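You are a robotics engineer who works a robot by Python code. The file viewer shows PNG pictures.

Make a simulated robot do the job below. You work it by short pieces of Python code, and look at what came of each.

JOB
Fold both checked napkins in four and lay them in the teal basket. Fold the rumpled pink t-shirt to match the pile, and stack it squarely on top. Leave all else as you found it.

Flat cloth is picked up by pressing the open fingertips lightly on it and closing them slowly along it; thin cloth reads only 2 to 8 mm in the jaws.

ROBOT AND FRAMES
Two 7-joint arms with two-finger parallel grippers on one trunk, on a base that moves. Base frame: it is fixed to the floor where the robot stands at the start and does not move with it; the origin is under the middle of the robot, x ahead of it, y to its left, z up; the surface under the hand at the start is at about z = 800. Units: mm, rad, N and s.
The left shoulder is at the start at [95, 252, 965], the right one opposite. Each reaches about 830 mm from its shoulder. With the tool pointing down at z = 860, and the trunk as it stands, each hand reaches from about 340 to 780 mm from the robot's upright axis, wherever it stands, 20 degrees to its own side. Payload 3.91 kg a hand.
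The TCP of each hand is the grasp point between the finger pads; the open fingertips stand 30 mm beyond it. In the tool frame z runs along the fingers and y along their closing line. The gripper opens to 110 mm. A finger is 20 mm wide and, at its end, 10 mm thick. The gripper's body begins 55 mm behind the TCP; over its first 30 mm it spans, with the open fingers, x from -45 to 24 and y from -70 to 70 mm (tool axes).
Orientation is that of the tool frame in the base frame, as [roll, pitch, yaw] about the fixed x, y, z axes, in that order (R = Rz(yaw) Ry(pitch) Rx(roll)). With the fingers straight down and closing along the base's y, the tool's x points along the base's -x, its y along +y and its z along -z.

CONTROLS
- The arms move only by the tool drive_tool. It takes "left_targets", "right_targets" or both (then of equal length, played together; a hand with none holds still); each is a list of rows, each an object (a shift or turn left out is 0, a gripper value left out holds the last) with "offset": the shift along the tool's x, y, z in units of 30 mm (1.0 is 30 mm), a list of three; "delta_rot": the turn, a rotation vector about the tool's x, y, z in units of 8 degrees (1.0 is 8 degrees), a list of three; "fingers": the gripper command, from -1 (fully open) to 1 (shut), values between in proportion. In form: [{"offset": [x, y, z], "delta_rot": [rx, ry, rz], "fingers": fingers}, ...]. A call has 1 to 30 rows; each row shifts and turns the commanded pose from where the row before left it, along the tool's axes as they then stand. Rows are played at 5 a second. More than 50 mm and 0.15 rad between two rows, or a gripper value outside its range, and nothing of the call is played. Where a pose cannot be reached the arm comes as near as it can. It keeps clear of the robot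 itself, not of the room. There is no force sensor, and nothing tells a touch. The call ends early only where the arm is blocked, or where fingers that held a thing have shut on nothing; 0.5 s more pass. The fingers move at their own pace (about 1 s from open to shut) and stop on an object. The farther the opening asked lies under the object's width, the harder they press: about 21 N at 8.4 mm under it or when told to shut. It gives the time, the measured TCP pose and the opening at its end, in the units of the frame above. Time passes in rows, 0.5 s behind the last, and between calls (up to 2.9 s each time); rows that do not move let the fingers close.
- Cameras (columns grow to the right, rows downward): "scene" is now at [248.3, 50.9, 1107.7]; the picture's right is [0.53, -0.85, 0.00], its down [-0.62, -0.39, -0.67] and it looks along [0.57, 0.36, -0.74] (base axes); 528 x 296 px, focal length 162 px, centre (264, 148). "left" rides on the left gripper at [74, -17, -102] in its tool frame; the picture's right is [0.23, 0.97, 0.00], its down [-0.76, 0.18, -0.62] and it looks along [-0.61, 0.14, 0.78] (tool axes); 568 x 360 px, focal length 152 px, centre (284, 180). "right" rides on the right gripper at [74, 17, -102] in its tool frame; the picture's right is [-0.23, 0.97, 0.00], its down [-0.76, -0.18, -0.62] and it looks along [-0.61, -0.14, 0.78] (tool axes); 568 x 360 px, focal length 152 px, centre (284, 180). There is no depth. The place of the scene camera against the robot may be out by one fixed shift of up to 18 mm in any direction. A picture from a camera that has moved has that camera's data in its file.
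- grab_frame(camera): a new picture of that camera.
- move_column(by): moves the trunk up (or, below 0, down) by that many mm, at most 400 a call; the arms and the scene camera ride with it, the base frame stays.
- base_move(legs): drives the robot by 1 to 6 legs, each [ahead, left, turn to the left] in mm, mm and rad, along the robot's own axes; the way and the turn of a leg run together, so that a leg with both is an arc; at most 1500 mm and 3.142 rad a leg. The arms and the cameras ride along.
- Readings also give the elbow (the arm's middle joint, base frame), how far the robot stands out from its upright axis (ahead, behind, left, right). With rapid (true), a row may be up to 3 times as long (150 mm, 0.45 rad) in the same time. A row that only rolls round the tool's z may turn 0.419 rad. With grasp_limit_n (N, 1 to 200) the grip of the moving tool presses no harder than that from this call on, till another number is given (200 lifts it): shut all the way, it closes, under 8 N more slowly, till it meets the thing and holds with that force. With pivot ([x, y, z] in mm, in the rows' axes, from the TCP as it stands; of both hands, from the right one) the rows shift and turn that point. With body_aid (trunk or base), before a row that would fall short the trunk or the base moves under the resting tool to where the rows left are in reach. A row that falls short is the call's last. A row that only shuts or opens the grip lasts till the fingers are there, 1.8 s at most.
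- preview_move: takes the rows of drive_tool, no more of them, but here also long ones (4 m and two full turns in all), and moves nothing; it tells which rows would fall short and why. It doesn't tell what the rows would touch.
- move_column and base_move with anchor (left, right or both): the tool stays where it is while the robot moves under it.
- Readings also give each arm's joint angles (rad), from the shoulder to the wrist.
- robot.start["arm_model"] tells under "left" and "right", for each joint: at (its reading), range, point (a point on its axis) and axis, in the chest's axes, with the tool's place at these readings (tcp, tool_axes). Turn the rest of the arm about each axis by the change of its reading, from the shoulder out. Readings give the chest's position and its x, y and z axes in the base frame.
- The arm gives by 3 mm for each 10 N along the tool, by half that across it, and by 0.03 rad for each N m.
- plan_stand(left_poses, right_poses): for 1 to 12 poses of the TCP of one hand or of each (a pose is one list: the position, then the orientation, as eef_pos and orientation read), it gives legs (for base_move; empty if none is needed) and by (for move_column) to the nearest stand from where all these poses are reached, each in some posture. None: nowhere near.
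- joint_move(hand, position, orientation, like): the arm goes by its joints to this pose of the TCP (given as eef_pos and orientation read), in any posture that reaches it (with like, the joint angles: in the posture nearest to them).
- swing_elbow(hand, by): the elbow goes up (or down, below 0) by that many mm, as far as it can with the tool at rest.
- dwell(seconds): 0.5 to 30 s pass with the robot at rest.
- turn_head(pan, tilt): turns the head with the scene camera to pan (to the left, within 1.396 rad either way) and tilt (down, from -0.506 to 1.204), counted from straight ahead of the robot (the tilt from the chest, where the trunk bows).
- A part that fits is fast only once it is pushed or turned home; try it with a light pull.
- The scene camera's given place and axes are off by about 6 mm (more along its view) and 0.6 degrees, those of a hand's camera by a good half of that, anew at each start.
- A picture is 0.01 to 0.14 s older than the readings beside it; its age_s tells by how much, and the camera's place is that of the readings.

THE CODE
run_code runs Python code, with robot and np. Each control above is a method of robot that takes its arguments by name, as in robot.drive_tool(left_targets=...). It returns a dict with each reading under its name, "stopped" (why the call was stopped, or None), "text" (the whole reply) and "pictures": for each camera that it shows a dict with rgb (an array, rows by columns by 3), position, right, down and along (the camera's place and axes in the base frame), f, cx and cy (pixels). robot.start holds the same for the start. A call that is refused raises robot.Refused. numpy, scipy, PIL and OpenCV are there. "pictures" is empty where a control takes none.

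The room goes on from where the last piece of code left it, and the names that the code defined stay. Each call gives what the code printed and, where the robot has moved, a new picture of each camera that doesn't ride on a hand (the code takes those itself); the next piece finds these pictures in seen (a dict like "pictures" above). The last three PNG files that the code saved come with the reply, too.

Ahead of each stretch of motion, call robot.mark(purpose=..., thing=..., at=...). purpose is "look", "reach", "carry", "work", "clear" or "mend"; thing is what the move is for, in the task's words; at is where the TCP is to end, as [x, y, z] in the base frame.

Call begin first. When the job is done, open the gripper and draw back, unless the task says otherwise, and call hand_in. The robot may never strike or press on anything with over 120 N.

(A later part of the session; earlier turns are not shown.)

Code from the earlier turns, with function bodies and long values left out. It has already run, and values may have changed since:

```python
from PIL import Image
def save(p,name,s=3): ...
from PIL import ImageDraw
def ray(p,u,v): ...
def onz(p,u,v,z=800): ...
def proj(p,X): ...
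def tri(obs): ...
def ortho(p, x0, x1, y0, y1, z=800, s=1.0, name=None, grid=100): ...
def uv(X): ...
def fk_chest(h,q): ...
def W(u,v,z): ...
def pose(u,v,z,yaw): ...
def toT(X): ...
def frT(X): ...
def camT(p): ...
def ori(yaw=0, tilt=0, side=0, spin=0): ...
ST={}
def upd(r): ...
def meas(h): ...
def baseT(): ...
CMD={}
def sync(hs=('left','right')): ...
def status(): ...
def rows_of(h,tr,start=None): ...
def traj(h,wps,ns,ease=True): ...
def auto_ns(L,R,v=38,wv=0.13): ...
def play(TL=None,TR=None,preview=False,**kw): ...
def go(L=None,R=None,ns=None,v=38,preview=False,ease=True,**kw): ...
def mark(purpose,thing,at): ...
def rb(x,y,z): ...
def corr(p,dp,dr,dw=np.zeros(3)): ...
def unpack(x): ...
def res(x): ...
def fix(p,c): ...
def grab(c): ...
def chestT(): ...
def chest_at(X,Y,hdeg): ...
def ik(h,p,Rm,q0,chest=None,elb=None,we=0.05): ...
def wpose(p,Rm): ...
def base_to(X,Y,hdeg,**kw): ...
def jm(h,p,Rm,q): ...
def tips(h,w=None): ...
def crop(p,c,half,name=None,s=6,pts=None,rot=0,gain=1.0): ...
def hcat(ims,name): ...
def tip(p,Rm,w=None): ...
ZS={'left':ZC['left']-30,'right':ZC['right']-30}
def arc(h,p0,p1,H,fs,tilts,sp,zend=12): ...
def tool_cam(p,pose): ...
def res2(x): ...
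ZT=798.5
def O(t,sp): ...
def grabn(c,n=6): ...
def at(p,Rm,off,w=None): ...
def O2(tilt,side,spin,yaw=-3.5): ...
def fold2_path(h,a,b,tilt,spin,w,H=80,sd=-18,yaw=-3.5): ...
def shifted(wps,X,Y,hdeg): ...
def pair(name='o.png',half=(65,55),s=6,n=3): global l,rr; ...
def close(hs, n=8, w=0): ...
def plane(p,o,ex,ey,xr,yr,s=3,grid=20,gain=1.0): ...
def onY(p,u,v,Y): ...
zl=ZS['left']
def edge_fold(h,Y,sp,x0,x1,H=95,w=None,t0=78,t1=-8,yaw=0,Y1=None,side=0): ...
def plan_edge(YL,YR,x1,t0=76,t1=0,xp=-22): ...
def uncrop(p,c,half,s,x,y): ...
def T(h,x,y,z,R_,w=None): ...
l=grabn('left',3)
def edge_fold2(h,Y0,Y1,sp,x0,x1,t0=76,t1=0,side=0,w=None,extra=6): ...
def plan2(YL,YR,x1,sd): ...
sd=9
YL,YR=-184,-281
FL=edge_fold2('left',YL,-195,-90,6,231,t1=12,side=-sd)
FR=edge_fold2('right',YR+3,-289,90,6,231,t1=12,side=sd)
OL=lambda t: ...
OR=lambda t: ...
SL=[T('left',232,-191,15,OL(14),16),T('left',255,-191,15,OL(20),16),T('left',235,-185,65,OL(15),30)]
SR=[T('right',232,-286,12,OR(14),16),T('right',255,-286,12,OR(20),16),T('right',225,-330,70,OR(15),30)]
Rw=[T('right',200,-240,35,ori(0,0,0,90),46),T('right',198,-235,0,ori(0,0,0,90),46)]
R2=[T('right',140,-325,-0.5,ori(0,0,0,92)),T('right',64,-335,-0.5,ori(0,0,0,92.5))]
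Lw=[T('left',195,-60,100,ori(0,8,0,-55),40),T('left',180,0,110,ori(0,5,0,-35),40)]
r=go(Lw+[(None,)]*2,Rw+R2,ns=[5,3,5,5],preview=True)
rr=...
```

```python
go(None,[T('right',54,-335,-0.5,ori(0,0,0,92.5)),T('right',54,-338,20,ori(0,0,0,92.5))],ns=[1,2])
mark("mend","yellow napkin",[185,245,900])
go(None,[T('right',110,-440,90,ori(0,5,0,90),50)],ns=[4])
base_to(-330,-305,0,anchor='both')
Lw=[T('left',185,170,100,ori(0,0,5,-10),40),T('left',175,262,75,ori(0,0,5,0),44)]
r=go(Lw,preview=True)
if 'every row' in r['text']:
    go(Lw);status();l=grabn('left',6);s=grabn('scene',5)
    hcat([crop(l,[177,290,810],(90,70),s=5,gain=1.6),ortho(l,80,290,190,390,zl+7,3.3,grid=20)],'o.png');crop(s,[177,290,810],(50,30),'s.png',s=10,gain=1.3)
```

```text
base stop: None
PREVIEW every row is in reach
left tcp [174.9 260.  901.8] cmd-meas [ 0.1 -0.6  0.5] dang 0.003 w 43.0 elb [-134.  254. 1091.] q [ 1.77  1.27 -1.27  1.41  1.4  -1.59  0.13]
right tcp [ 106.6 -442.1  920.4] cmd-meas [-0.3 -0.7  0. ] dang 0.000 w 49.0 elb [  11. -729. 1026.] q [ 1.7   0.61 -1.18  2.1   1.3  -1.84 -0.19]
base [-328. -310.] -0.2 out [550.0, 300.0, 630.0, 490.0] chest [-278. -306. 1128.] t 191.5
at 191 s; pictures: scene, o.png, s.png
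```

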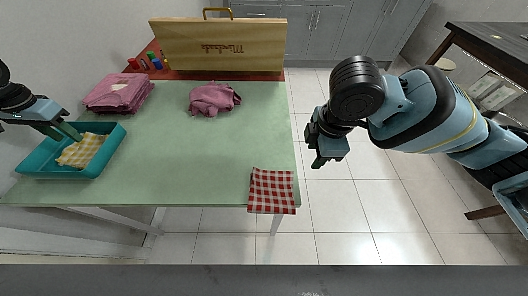

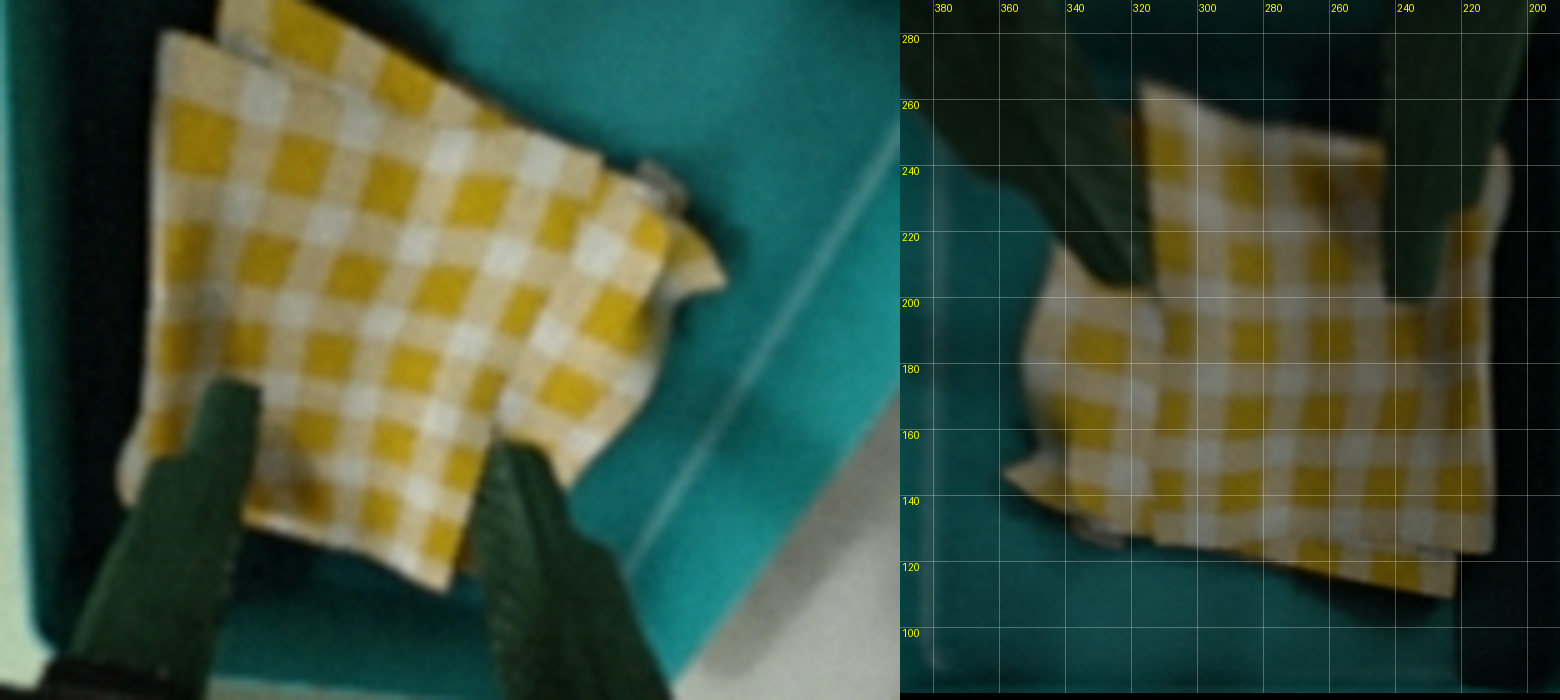

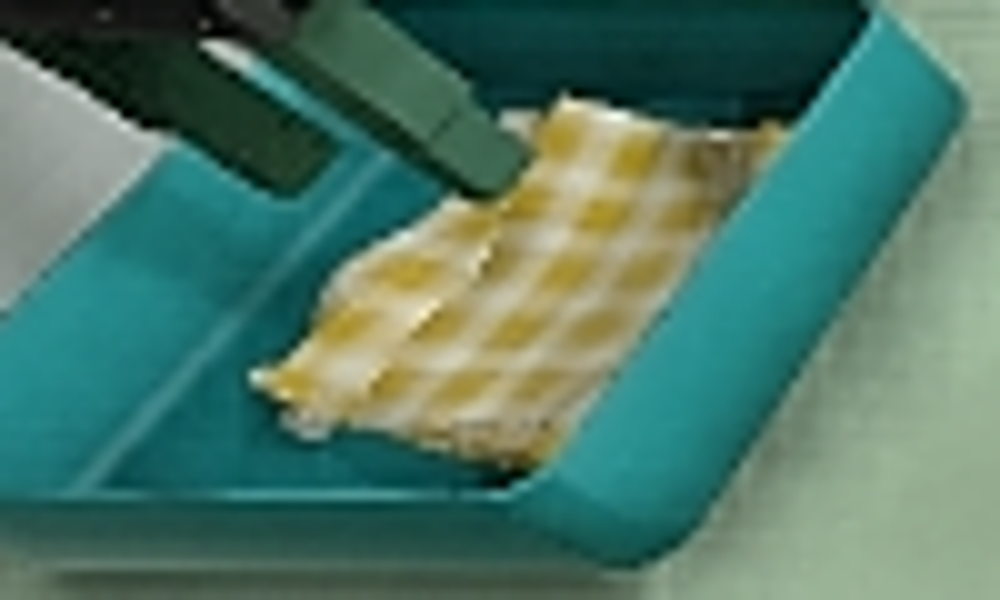

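```python
mark("mend","yellow napkin",[187,286,832])
go([T('left',187,286,20,ori(0),40),T('left',187,286,4,ori(0),40)],ns=[3,3]);status()
d=CMD['left'][0][2]-meas('left')[0][2]
go([(CMD['left'][0]+[0,0,-(d+1.8) if d<-0.8 else -3],)],ns=[2]);status()
```

```text
left tcp [186.6 287.  832.6] cmd-meas [ 0.4 -1.  -1.2] dang 0.002 w 40.0 elb [-115.  242. 1066.] q [ 1.65  1.18 -1.26  1.14  1.46 -1.44 -0.05]
right tcp [ 106.5 -442.3  920.6] cmd-meas [-0.1 -0.6 -0.2] dang 0.000 w 49.0 elb [  11. -729. 1026.] q [ 1.7   0.61 -1.18  2.1   1.3  -1.84 -0.19]
base [-328. -310.] -0.2 out [560.0, 300.0, 650.0, 490.0] chest [-278. -307. 1129.] t 193.0
left tcp [186.7 286.9 832.5] cmd-meas [ 0.3 -0.9 -1.7] dang 0.002 w 40.0 elb [-115.  242. 1066.] q [ 1.65  1.18 -1.26  1.14  1.46 -1.44 -0.05]
right tcp [ 106.4 -442.3  920.4] cmd-meas [-0.1 -0.5  0. ] dang 0.000 w 49.0 elb [  11. -729. 1026.] q [ 1.7   0.61 -1.18  2.1   1.3  -1.84 -0.19]
base [-328. -310.] -0.2 out [560.0, 300.0, 650.0, 490.0] chest [-278. -307. 1129.] t 193.5
at 194 s; pictures: scene
```

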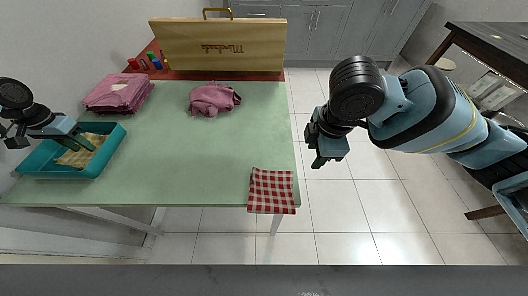

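```python
close(['left'],n=6);print(ST['left_grip_width'])
if ST['left_grip_width']>1:
    mark("mend","yellow napkin",[200,0,1090])
    Lw=[T('left',187,284,70,ori(0)),T('left',187,275,170,ori(0,3,5,0)),T('left',190,235,270,ori(0,10,10,-10))]
    r=go(Lw,ns=[3,4,4],preview=True)
    if 'every row' in r['text']:
        go(Lw,ns=[3,4,4]);status();l=grabn('left',3);s=grabn('scene',4);c=meas('left')[0]-[0,0,120]
        hcat([crop(l,c,(75,100),gain=1.4,s=4),ortho(l,60,330,160,450,ZT+52,2,grid=20),crop(s,c,(70,50),s=6,gain=1.3)],'o2.png')
```

```text
2.0
PREVIEW every row is in reach
left tcp [ 185.   230.5 1097.2] cmd-meas [-0.1 -0.8 -0.7] dang 0.005 w 2.0 elb [-116.  247. 1141.] q [ 2.13  1.21 -1.15  1.5   1.32 -1.93  0.04]
right tcp [ 106.7 -442.1  920.3] cmd-meas [-0.4 -0.7  0.1] dang 0.000 w 49.0 elb [  11. -729. 1026.] q [ 1.7   0.61 -1.18  2.1   1.3  -1.84 -0.19]
base [-328. -310.] -0.2 out [550.0, 300.0, 620.0, 490.0] chest [-278. -307. 1129.] t 199.2
at 200 s; pictures: scene
```

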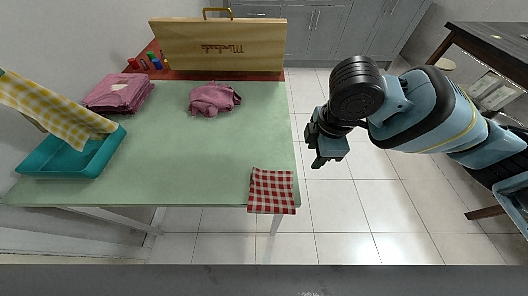

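```python
mark("mend","yellow napkin",[215,-190,1080])
Lw=[T('left',200,20,275,ori(0,10,5,-50)),T('left',222,-185,262,ori(0,15,0,-90))]
r=go(Lw,ns=[7,7],preview=True)
if 'every row' in r['text']:
    go(Lw,ns=[7,7]);base_to(-452,-195,0,anchor='left');status()
    l=grabn('left',3);s=grabn('scene',4);c=meas('left')[0]-[0,0,120];t=meas('left')[0]+30*meas('left')[1][:,2]
    hcat([crop(l,c,(75,100),gain=1.4,s=4),plane(s,t,[0,-1,0],[0,0,1],(-110,110),(-270,40),s=2.6,gain=1.4)],'a1.png')
```

```text
PREVIEW every row is in reach
base stop: None
left tcp [ 212.1 -184.1 1088.4] cmd-meas [0. 0. 0.] dang 0.000 w 2.0 elb [ -64.   11. 1194.] q [ 2.29 -0.06 -1.43  0.73  1.44 -1.63 -0.78]
right tcp [ -18.3 -325.9  920.6] cmd-meas [0. 0. 0.] dang 0.000 w 49.0 elb [-112. -614. 1026.] q [ 1.7   0.61 -1.18  2.1   1.31 -1.84 -0.19]
base [-449. -190.] 0.1 out [700.0, 300.0, 310.0, 490.0] chest [-403. -192. 1127.] t 207.6
at 208 s; pictures: scene, a1.png
```

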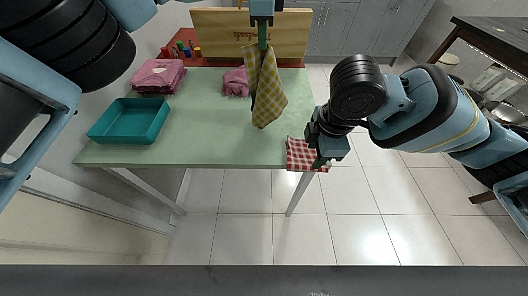

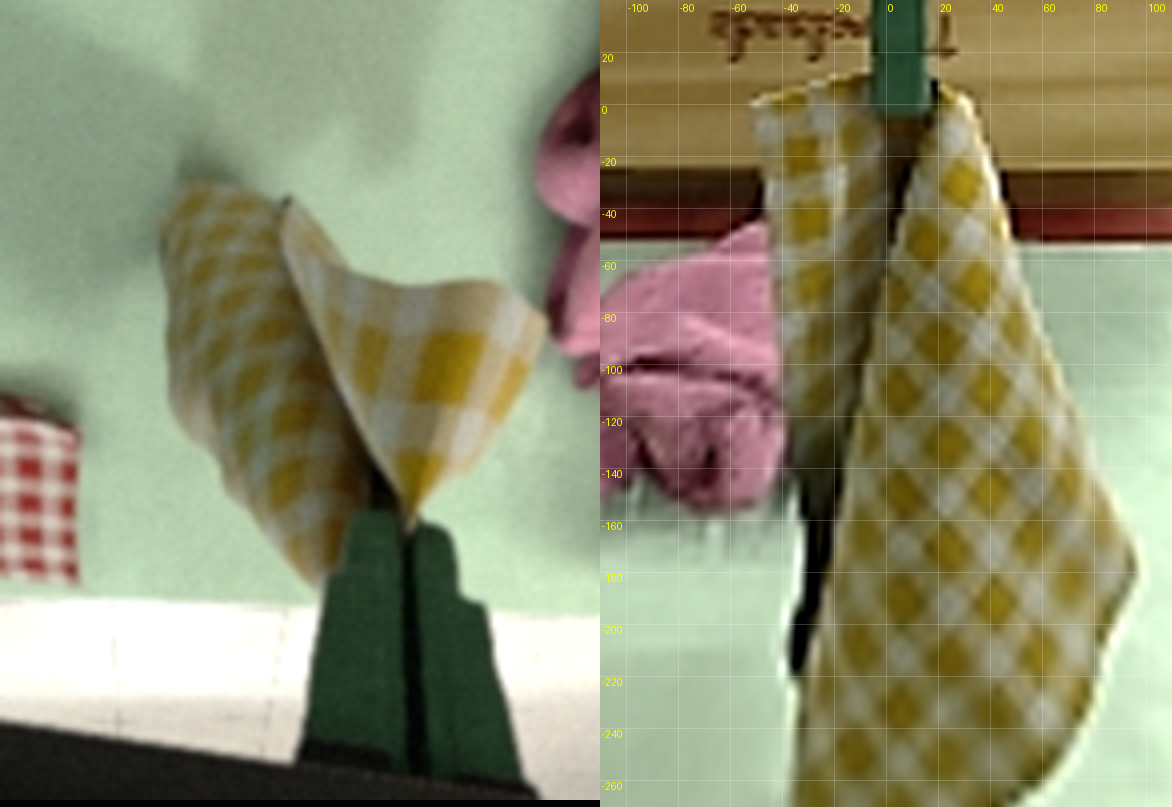

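```python
def big(p,x0,y0,x1,y1,s=6,gain=1.3,marks=None,grid=10):
    I=Image.fromarray(np.clip(p['rgb']*gain,0,255).astype(np.uint8)).crop((x0,y0,x1,y1)).resize(((x1-x0)*s,(y1-y0)*s),Image.BICUBIC);D=ImageDraw.Draw(I,'RGBA')
    if grid:
        for x in range(-(-x0//grid)*grid,x1,grid):D.line([((x-x0)*s,0),((x-x0)*s,6)],fill=(255,255,0,255));D.text(((x-x0)*s+1,6),str(x),fill=(255,255,0))
        for y in range(-(-y0//grid)*grid,y1,grid):D.line([(0,(y-y0)*s),(6,(y-y0)*s)],fill=(255,255,0,255));D.text((8,(y-y0)*s-4),str(y),fill=(255,255,0))
    for X,t in(marks or[]):
        a=proj(p,X)[0];x,y=(a-[x0,y0])*s;D.ellipse([x-2,y-2,x+2,y+2],fill=(0,255,255));D.text((x+3,y-4),str(t),fill=(0,255,255))
    return I
def epi(p,u,v,axis,vals):
    o,d=ray(p,u,v);return [(o+d*(x-o[axis])/d[axis],x) for x in vals]
rr=grabn('right',3)
hcat([big(s,230,30,300,140,s=7),big(l,200,70,330,200,s=6,marks=epi(s,288.5,102,0,range(120,260,20)))],'a1.png');save(rr,'r.png',2)
```

```text
at 208 s; pictures: a1.png, r.png
```

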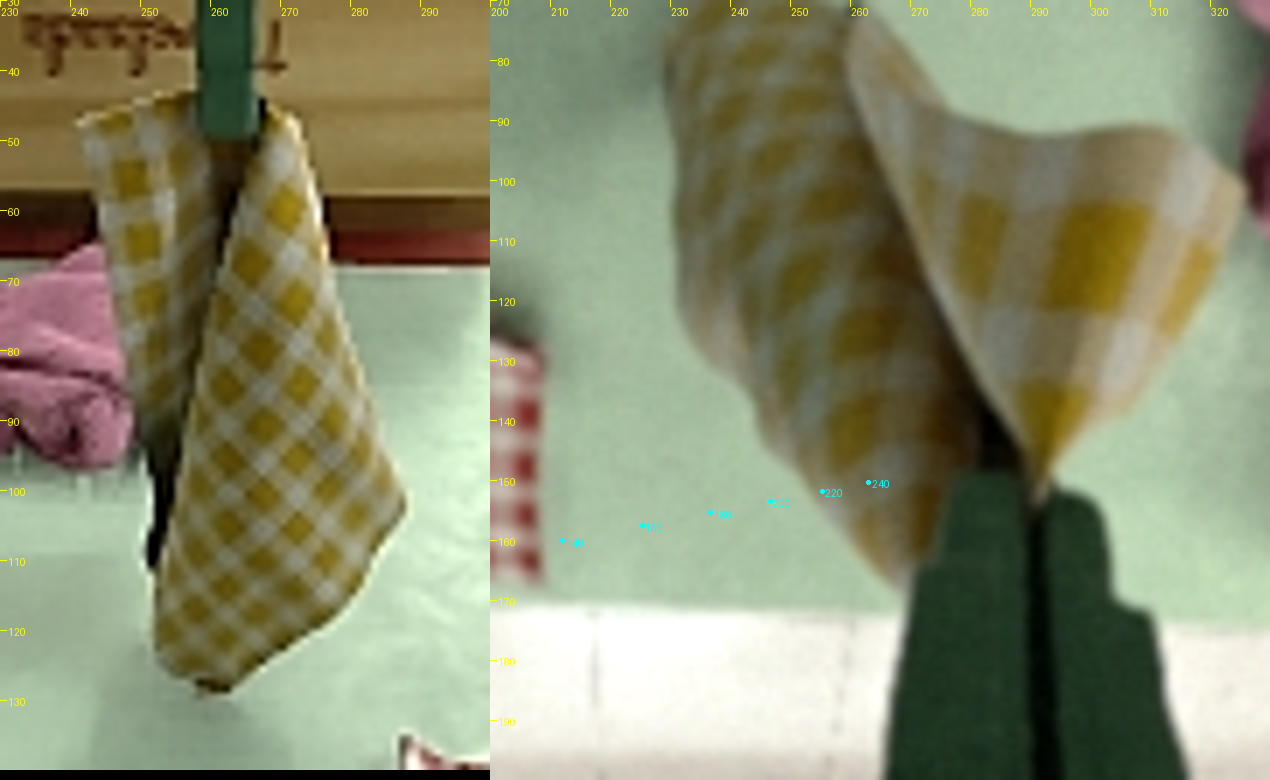

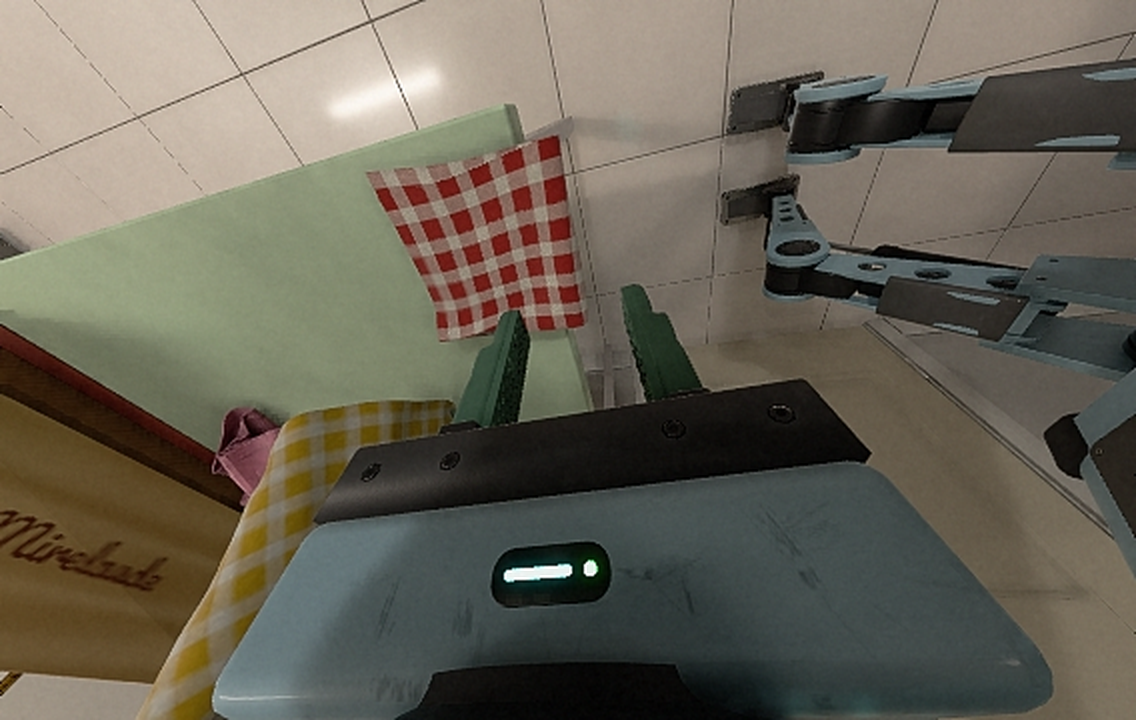

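```python
mark("mend","yellow napkin",[150,-150,1150])
Lw=[T('left',160,-150,325,ori(0,22,0,-175))]
r=go(Lw,ns=[12],preview=True)
if 'every row' in r['text']:
    go(Lw,ns=[12]);robot.dwell(seconds=1.0);status()
    l=grabn('left',3);s=grabn('scene',4);c=meas('left')[0]-[0,0,150]
    hcat([crop(l,c,(75,100),gain=1.4,s=4),big(s,210,10,300,130,s=7)],'a1.png')
```

```text
PREVIEW every row is in reach
left tcp [ 148.4 -150.3 1150.4] cmd-meas [ 0.4  0.3 -0.2] dang 0.003 w 2.0 elb [ -72.  101. 1226.] q [ 2.38  0.21 -1.4   1.28  1.46 -1.7  -2.  ]
right tcp [ -18.3 -325.9  920.6] cmd-meas [0. 0. 0.] dang 0.001 w 49.0 elb [-112. -614. 1026.] q [ 1.7   0.61 -1.18  2.1   1.31 -1.84 -0.19]
base [-449. -190.] 0.1 out [650.0, 300.0, 370.0, 490.0] chest [-403. -192. 1127.] t 210.9
at 213 s; pictures: scene, a1.png
```

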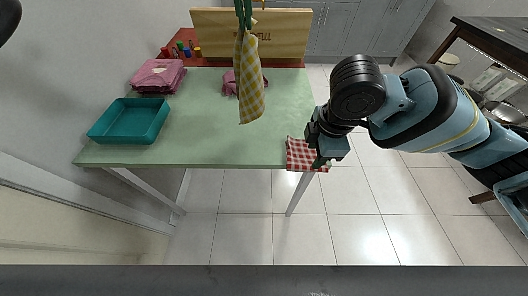

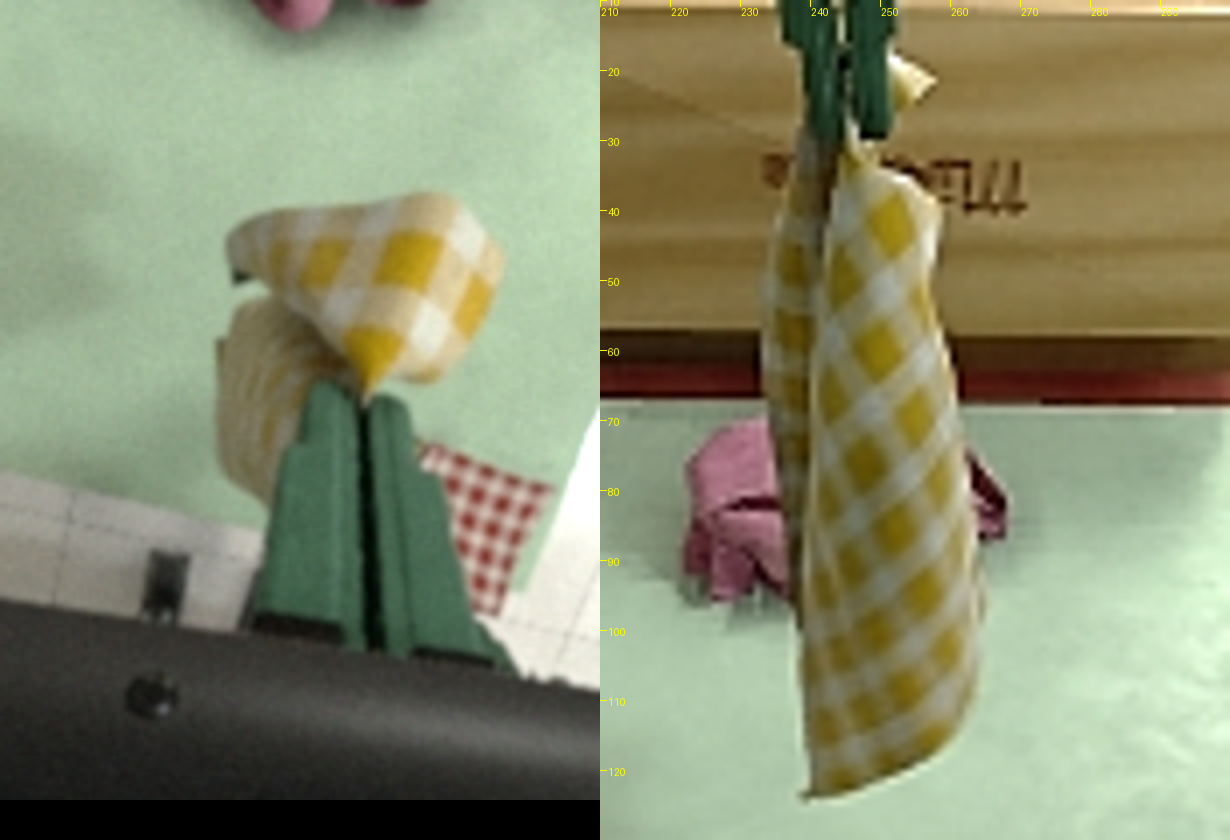

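```python
mark("mend","yellow napkin",[0,-130,850])
Lw=[T('left',225,-170,290,ori(0,22,0,-95)),T('left',228,-170,245,ori(0,18,0,-90)),T('left',110,-150,120,ori(0,12,0,-90)),T('left',-5,-125,25,ori(0,10,0,-90))]
r=go(Lw,ns=[11,2,6,6],preview=True)
if 'every row' in r['text']:
    go(Lw,ns=[11,2,6,6]);status()
    l=grabn('left',3);s=grabn('scene',4);rr=grabn('right',3)
    hcat([ortho(s,-50,320,-330,-50,ZT+3,2.2,grid=20),ortho(l,-50,320,-330,-50,ZT+3,2.2,grid=20)],'a1.png')
```

```text
PREVIEW every row is in reach
left tcp [ -10.3 -124.8  852. ] cmd-meas [ 0.1 -0.2 -0.1] dang 0.006 w 2.0 elb [ -80.  182. 1058.] q [ 1.88  0.46 -1.61  2.    1.19 -1.52 -0.01]
right tcp [ -18.3 -326.   920.6] cmd-meas [-0.1  0.1  0. ] dang 0.001 w 49.0 elb [-112. -614. 1026.] q [ 1.7   0.61 -1.18  2.1   1.31 -1.85 -0.19]
base [-449. -190.] 0.1 out [490.0, 300.0, 430.0, 490.0] chest [-403. -192. 1127.] t 218.1
at 218 s; pictures: scene, a1.png
```

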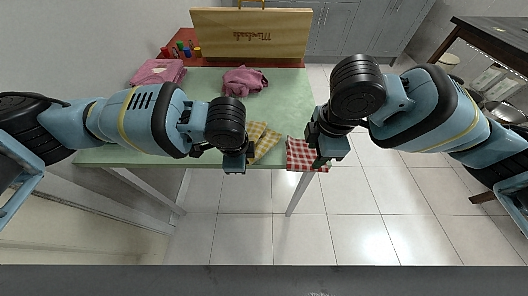

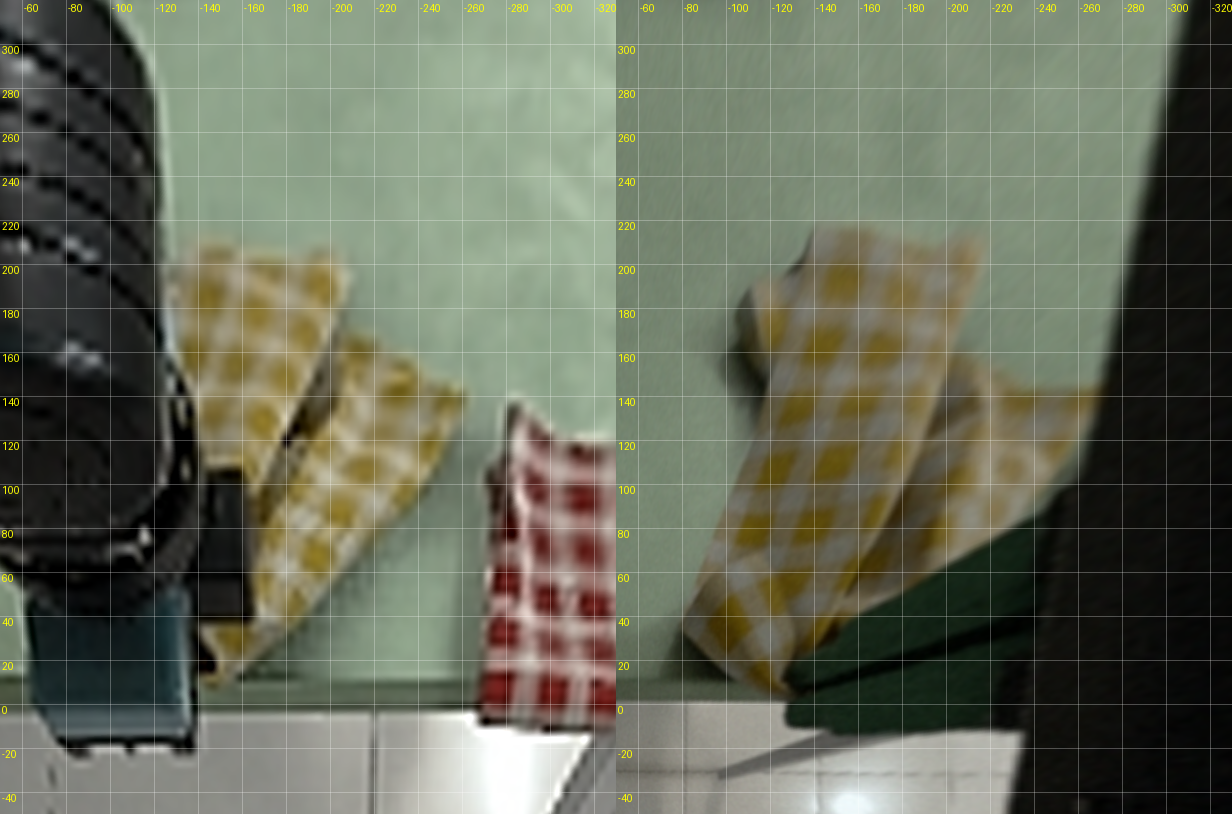

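```python
mark("mend","yellow napkin",[130,-260,900])
go(None,[T('right',125,-275,75,ori(0,0,0,80),100)],ns=[5]);status()
rr=grabn('right',4)
hcat([crop(rr,[120,-200,800],(90,70),s=6,gain=1.3),ortho(rr,-20,240,-300,-90,ZT+5,3.2,grid=20)],'a1.png')
```

```text
left tcp [  -9.7 -124.8  852.2] cmd-meas [-0.5 -0.2 -0.3] dang 0.003 w 2.0 elb [ -80.  181. 1059.] q [ 1.88  0.46 -1.62  2.    1.19 -1.52 -0.01]
right tcp [ 124.9 -274.8  905.9] cmd-meas [ 0.1 -0.2  0. ] dang 0.007 w 100.1 elb [ -64. -515. 1061.] q [ 1.87  0.3  -1.32  1.34  1.34 -1.71 -0.4 ]
base [-449. -190.] 0.1 out [640.0, 300.0, 430.0, 400.0] chest [-403. -192. 1128.] t 219.7
at 220 s; pictures: scene, a1.png
```

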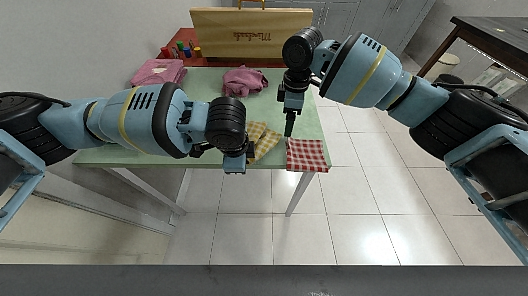

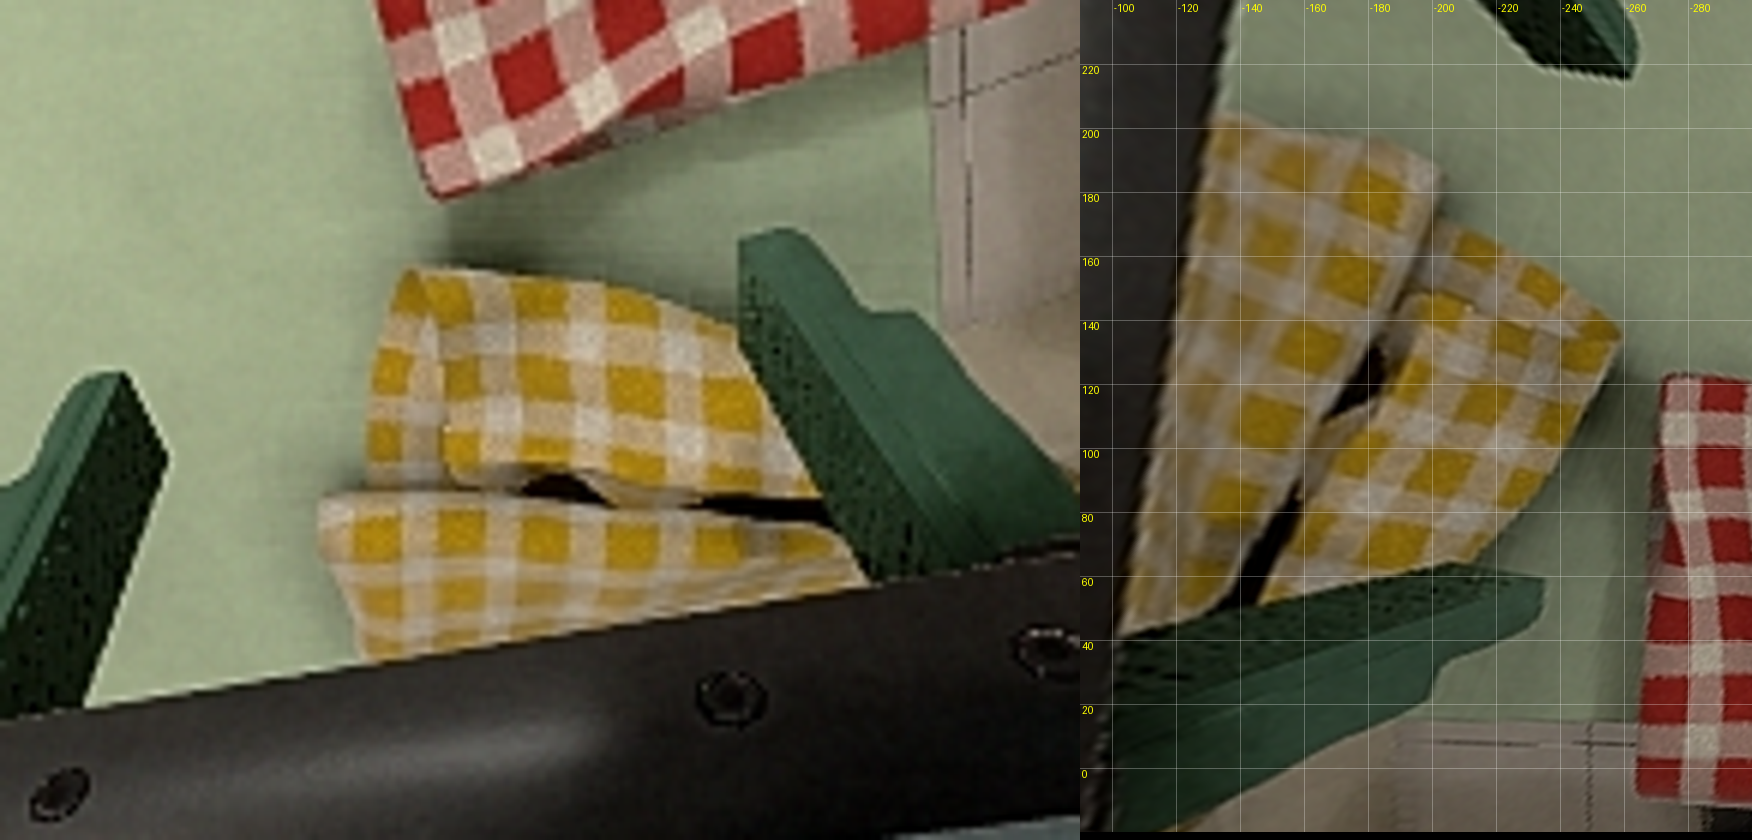

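```python
mark("mend","yellow napkin",[120,-210,831])
Rp=ori(0,0,0,66)
Rw=[T('right',121,-215,35,Rp,42),T('right',121,-211,-0.5,Rp,42)]
r=go(None,Rw,ns=[4,3],preview=True)
if 'every row' in r['text']:
    go(None,Rw,ns=[4,3]);status();r1=grabn('right',2)
    close(['right'],n=6);print(ST['right_grip_width'])
    go(None,[T('right',118,-225,45,Rp)],ns=[3]);print(ST['right_grip_width']);rr=grabn('right',3)
    hcat([crop(r1,[121,-211,800],(70,60),s=5,gain=1.3),crop(rr,[121,-211,820],(90,60),s=5,gain=1.3)],'a1.png')
```

```text
PREVIEW every row is in reach
left tcp [  -9.9 -124.9  852.4] cmd-meas [-0.4 -0.1 -0.5] dang 0.005 w 2.0 elb [ -80.  181. 1059.] q [ 1.88  0.46 -1.61  2.    1.19 -1.52 -0.01]
right tcp [ 121.4 -211.1  831.2] cmd-meas [-0.4  0.1 -0.8] dang 0.006 w 41.6 elb [ -65. -456. 1025.] q [ 1.77  0.13 -1.38  1.17  1.25 -1.59 -0.14]
base [-449. -190.] 0.1 out [640.0, 300.0, 430.0, 340.0] chest [-403. -192. 1127.] t 221.6
7.0
2.8
at 230 s; pictures: scene, a1.png
```

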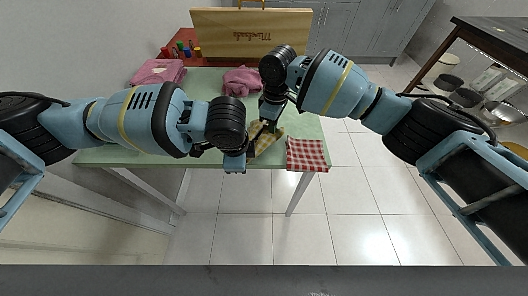

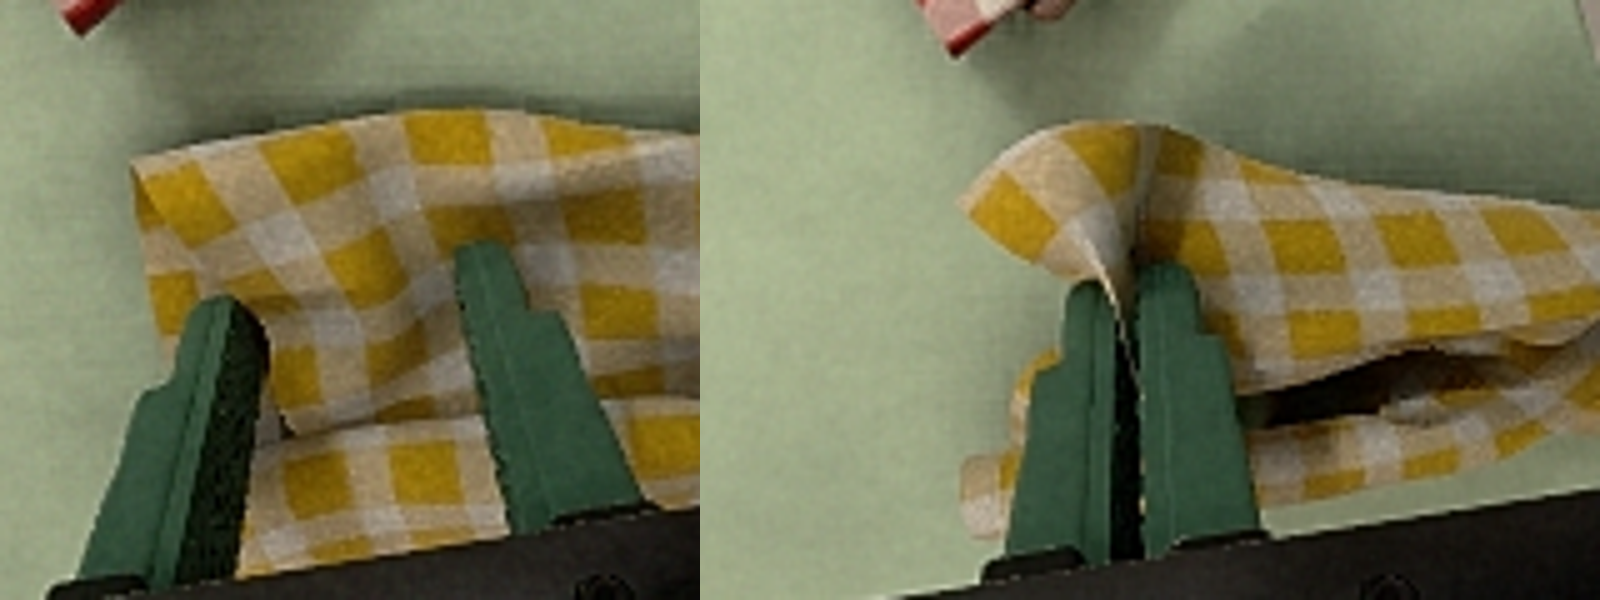

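```python
mark("mend","yellow napkin",[150,-240,1120])
Lw=[T('left',60,-110,140,ori(0,15,-6,-90)),T('left',165,-100,290,ori(0,25,-8,-90))]
Rw=[T('right',125,-228,150,ori(0,10,6,40)),T('right',165,-236,290,ori(0,25,8,10))]
r=go(Lw,Rw,ns=[6,7],preview=True)
if 'every row' in r['text']:
    go(Lw,Rw,ns=[6,7]);robot.dwell(seconds=0.8);status()
    l=grabn('left',3);s=grabn('scene',4);rr=grabn('right',3)
    hcat([crop(l,[165,-160,1000],(90,90),gain=1.4,s=3),crop(rr,[165,-160,1000],(90,90),gain=1.4,s=3),big(s,210,15,310,130,s=6)],'a1.png')
```

```text
PREVIEW every row is in reach
left tcp [ 152.   -95.6 1114.7] cmd-meas [ 0.5 -0.2 -0.4] dang 0.001 w 2.0 elb [ -80.  178. 1183.] q [ 2.25  0.45 -1.33  1.52  1.41 -1.57 -0.53]
right tcp [ 152.5 -240.3 1118.1] cmd-meas [-0.   0.2 -0.3] dang 0.005 w 2.8 elb [ -58. -504. 1140.] q [ 2.09  0.26 -1.07  1.44  1.18 -1.76  0.85]
base [-449. -190.] 0.1 out [630.0, 300.0, 440.0, 390.0] chest [-403. -192. 1127.] t 234.2
at 235 s; pictures: scene, a1.png
```

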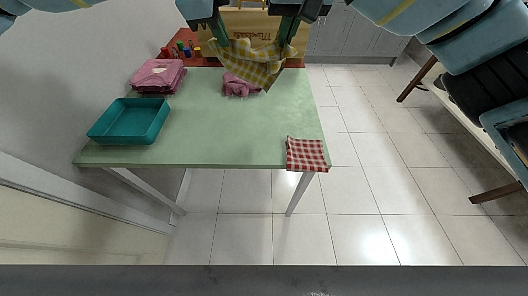

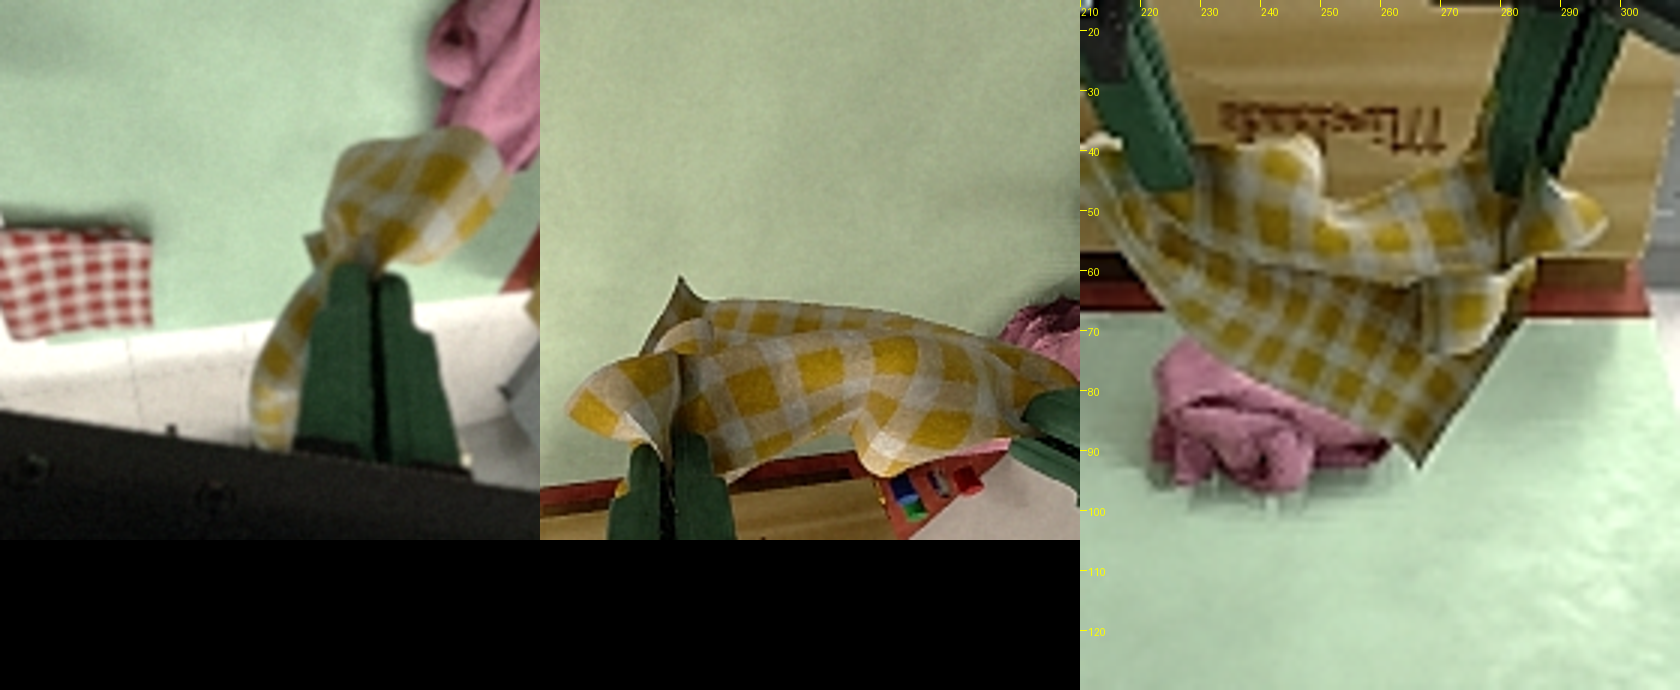

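```python
mark("mend","yellow napkin",[40,-200,850])
Lw=[T('left',205,-75,165,ori(0,22,-8,-90)),T('left',130,-70,90,ori(0,15,-8,-90)),T('left',35,-65,25,ori(0,10,-8,-90))]
Rw=[T('right',205,-211,165,ori(0,22,8,10)),T('right',130,-206,90,ori(0,15,8,10)),T('right',45,-200,22,ori(0,10,8,10))]
r=go(Lw,Rw,ns=[5,5,5],preview=True)
if 'every row' in r['text']:
    go(Lw,Rw,ns=[5,5,5])
    go(None,[T('right',45,-200,24,ori(0,10,8,10),24),T('right',60,-225,70,ori(0,5,8,25),30),T('right',140,-260,85,ori(0,0,5,70),60)],ns=[2,3,6]);status()
    l=grabn('left',3);s=grabn('scene',4);rr=grabn('right',3)
    hcat([ortho(s,-20,280,-290,-10,ZT+3,2,grid=20),ortho(l,-20,280,-290,-10,ZT+3,2,grid=20),ortho(rr,-20,280,-290,-10,ZT+4,2,grid=20)],'a1.png')
```

```text
PREVIEW every row is in reach
left tcp [ 29.6 -60.  851.9] cmd-meas [ 0.3 -0.9 -0.2] dang 0.003 w 2.0 elb [-119.  252. 1056.] q [ 1.83  0.7  -1.54  1.98  1.23 -1.34 -0.29]
right tcp [ 140.4 -262.9  916. ] cmd-meas [-0.4  0.2 -0.2] dang 0.008 w 59.8 elb [ -63. -506. 1059.] q [ 1.86  0.27 -1.26  1.26  1.36 -1.68 -0.28]
base [-449. -190.] 0.1 out [650.0, 300.0, 510.0, 390.0] chest [-404. -192. 1128.] t 241.4
at 241 s; pictures: scene, a1.png
```

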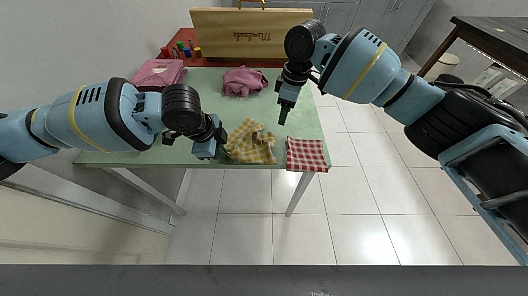

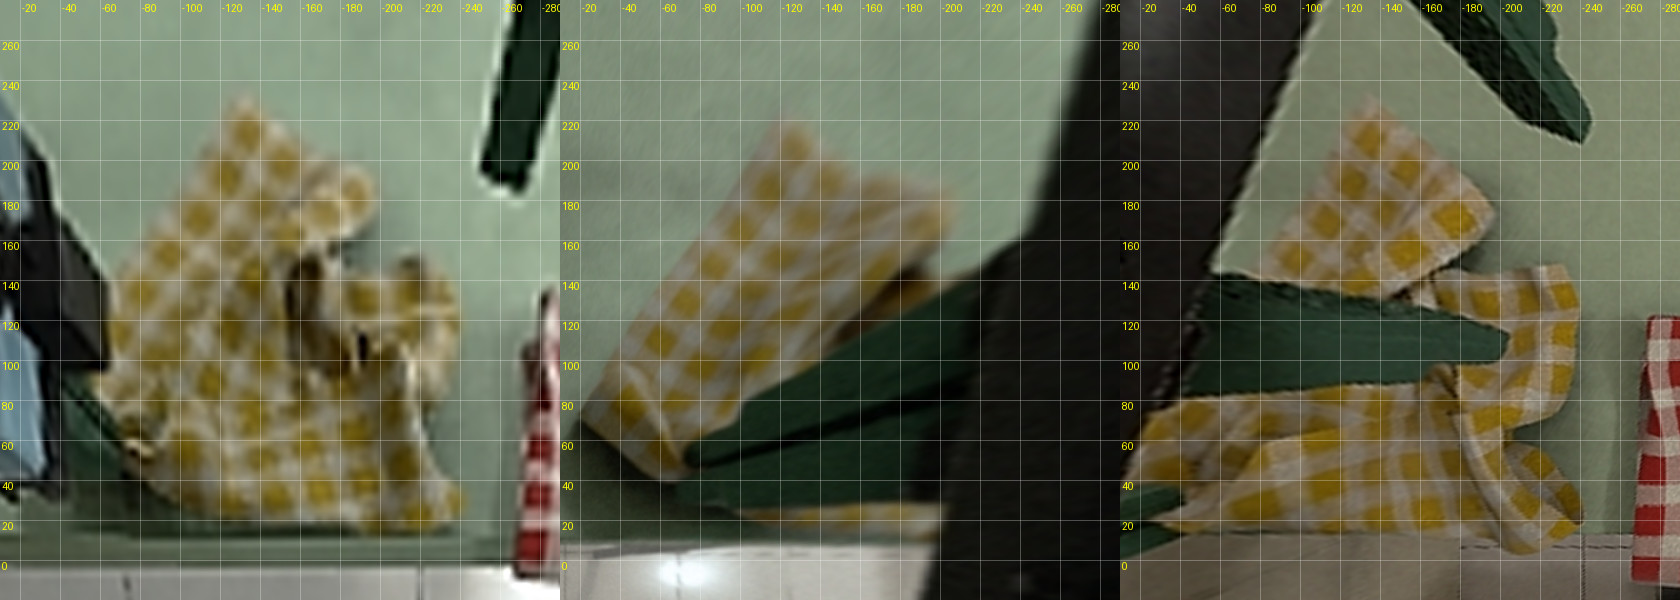

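```python
mark("mend","yellow napkin",[150,-140,870])
Lw=[T('left',-35,-95,25,ori(0,15,-8,-90))]
Rw=[T('right',140,-175,60,ori(0,0,0,0),44)]
r=go(Lw,Rw,ns=[10],preview=True)
if 'every row' in r['text']:
    go(Lw,Rw,ns=[10]);status()
    l=grabn('left',3);s=grabn('scene',4);rr=grabn('right',3)
    hcat([ortho(s,-20,240,-290,-10,ZT+2,2,grid=20),ortho(l,-20,240,-290,-10,ZT+2,2,grid=20),ortho(rr,-20,240,-290,-10,ZS['right']+1,2,grid=20)],'a1.png')
```

```text
PREVIEW every row is in reach
left tcp [-43.2 -90.5 851.3] cmd-meas [ 0.5 -0.3 -0.2] dang 0.004 w 2.0 elb [-117.  244. 1041.] q [ 1.79  0.67 -1.57  2.25  1.03 -1.43  0.01]
right tcp [ 139.5 -175.3  890.9] cmd-meas [0.5 0.3 0. ] dang 0.008 w 43.7 elb [ -60. -409. 1053.] q [ 1.85 -0.02 -1.28  0.99  1.22 -1.7   0.96]
base [-449. -190.] 0.1 out [640.0, 300.0, 500.0, 310.0] chest [-403. -192. 1126.] t 243.8
at 244 s; pictures: scene, a1.png
```

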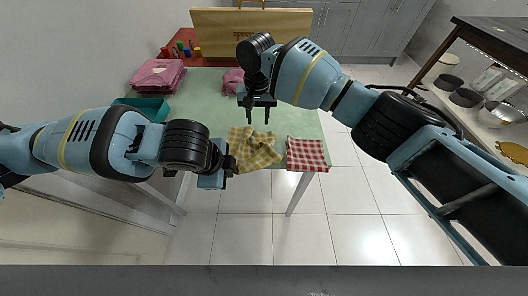

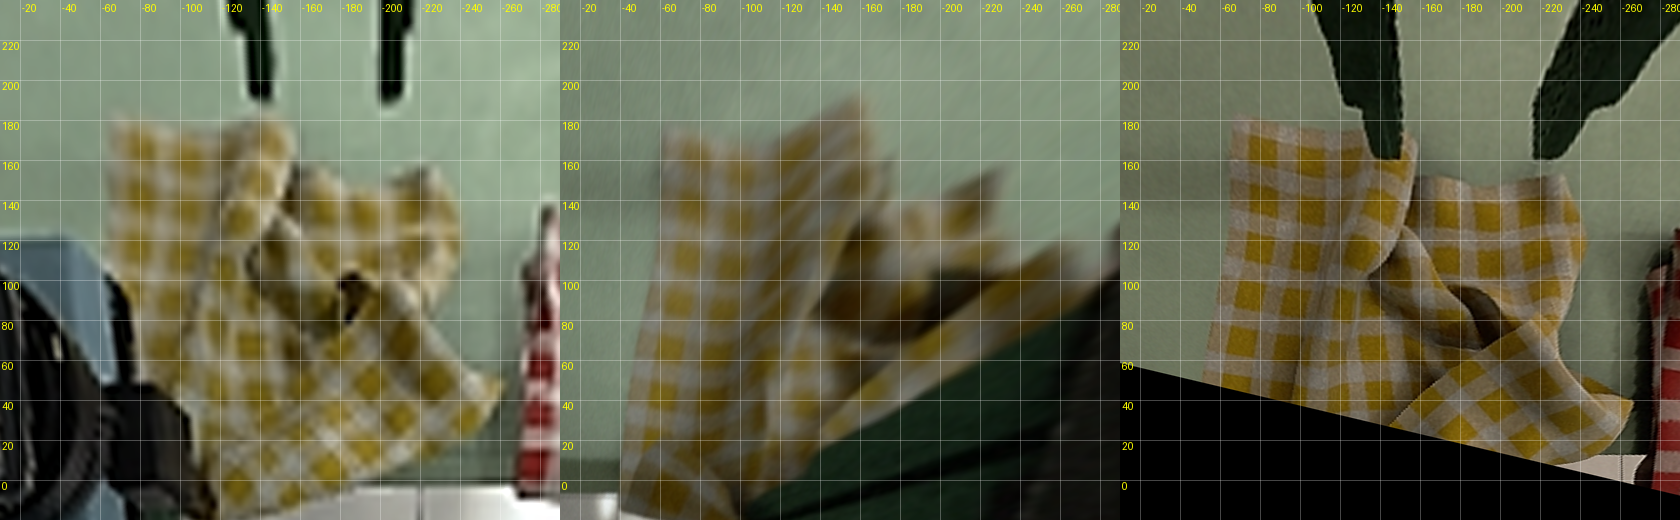

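```python
Rp=ori(-6,16,0,0)
Rw=[T('right',158,-100,35,Rp,42),T('right',163,-85,12,Rp,42),T('right',163,-85,1,Rp,42)]
r=go(None,Rw,ns=[4,2,2],preview=True)
if 'every row' in r['text']:
    go(None,Rw,ns=[4,2,2]);status();r1=grabn('right',2)
    crop(r1,[163,-85,800],(70,60),'a1.png',s=5,gain=1.3)
```

```text
PREVIEW every row is in reach
left tcp [-43.2 -90.3 851.1] cmd-meas [ 0.5 -0.5 -0. ] dang 0.006 w 2.0 elb [-117.  244. 1042.] q [ 1.79  0.67 -1.58  2.25  1.03 -1.43  0.01]
right tcp [154.8 -84.1 832.7] cmd-meas [-0. -0. -2.] dang 0.004 w 41.8 elb [ -85. -322. 1039.] q [ 1.8  -0.29 -1.42  0.73  0.98 -1.41  1.13]
base [-449. -190.] 0.1 out [640.0, 300.0, 500.0, 320.0] chest [-403. -192. 1128.] t 246.0
at 246 s; pictures: scene, a1.png
```

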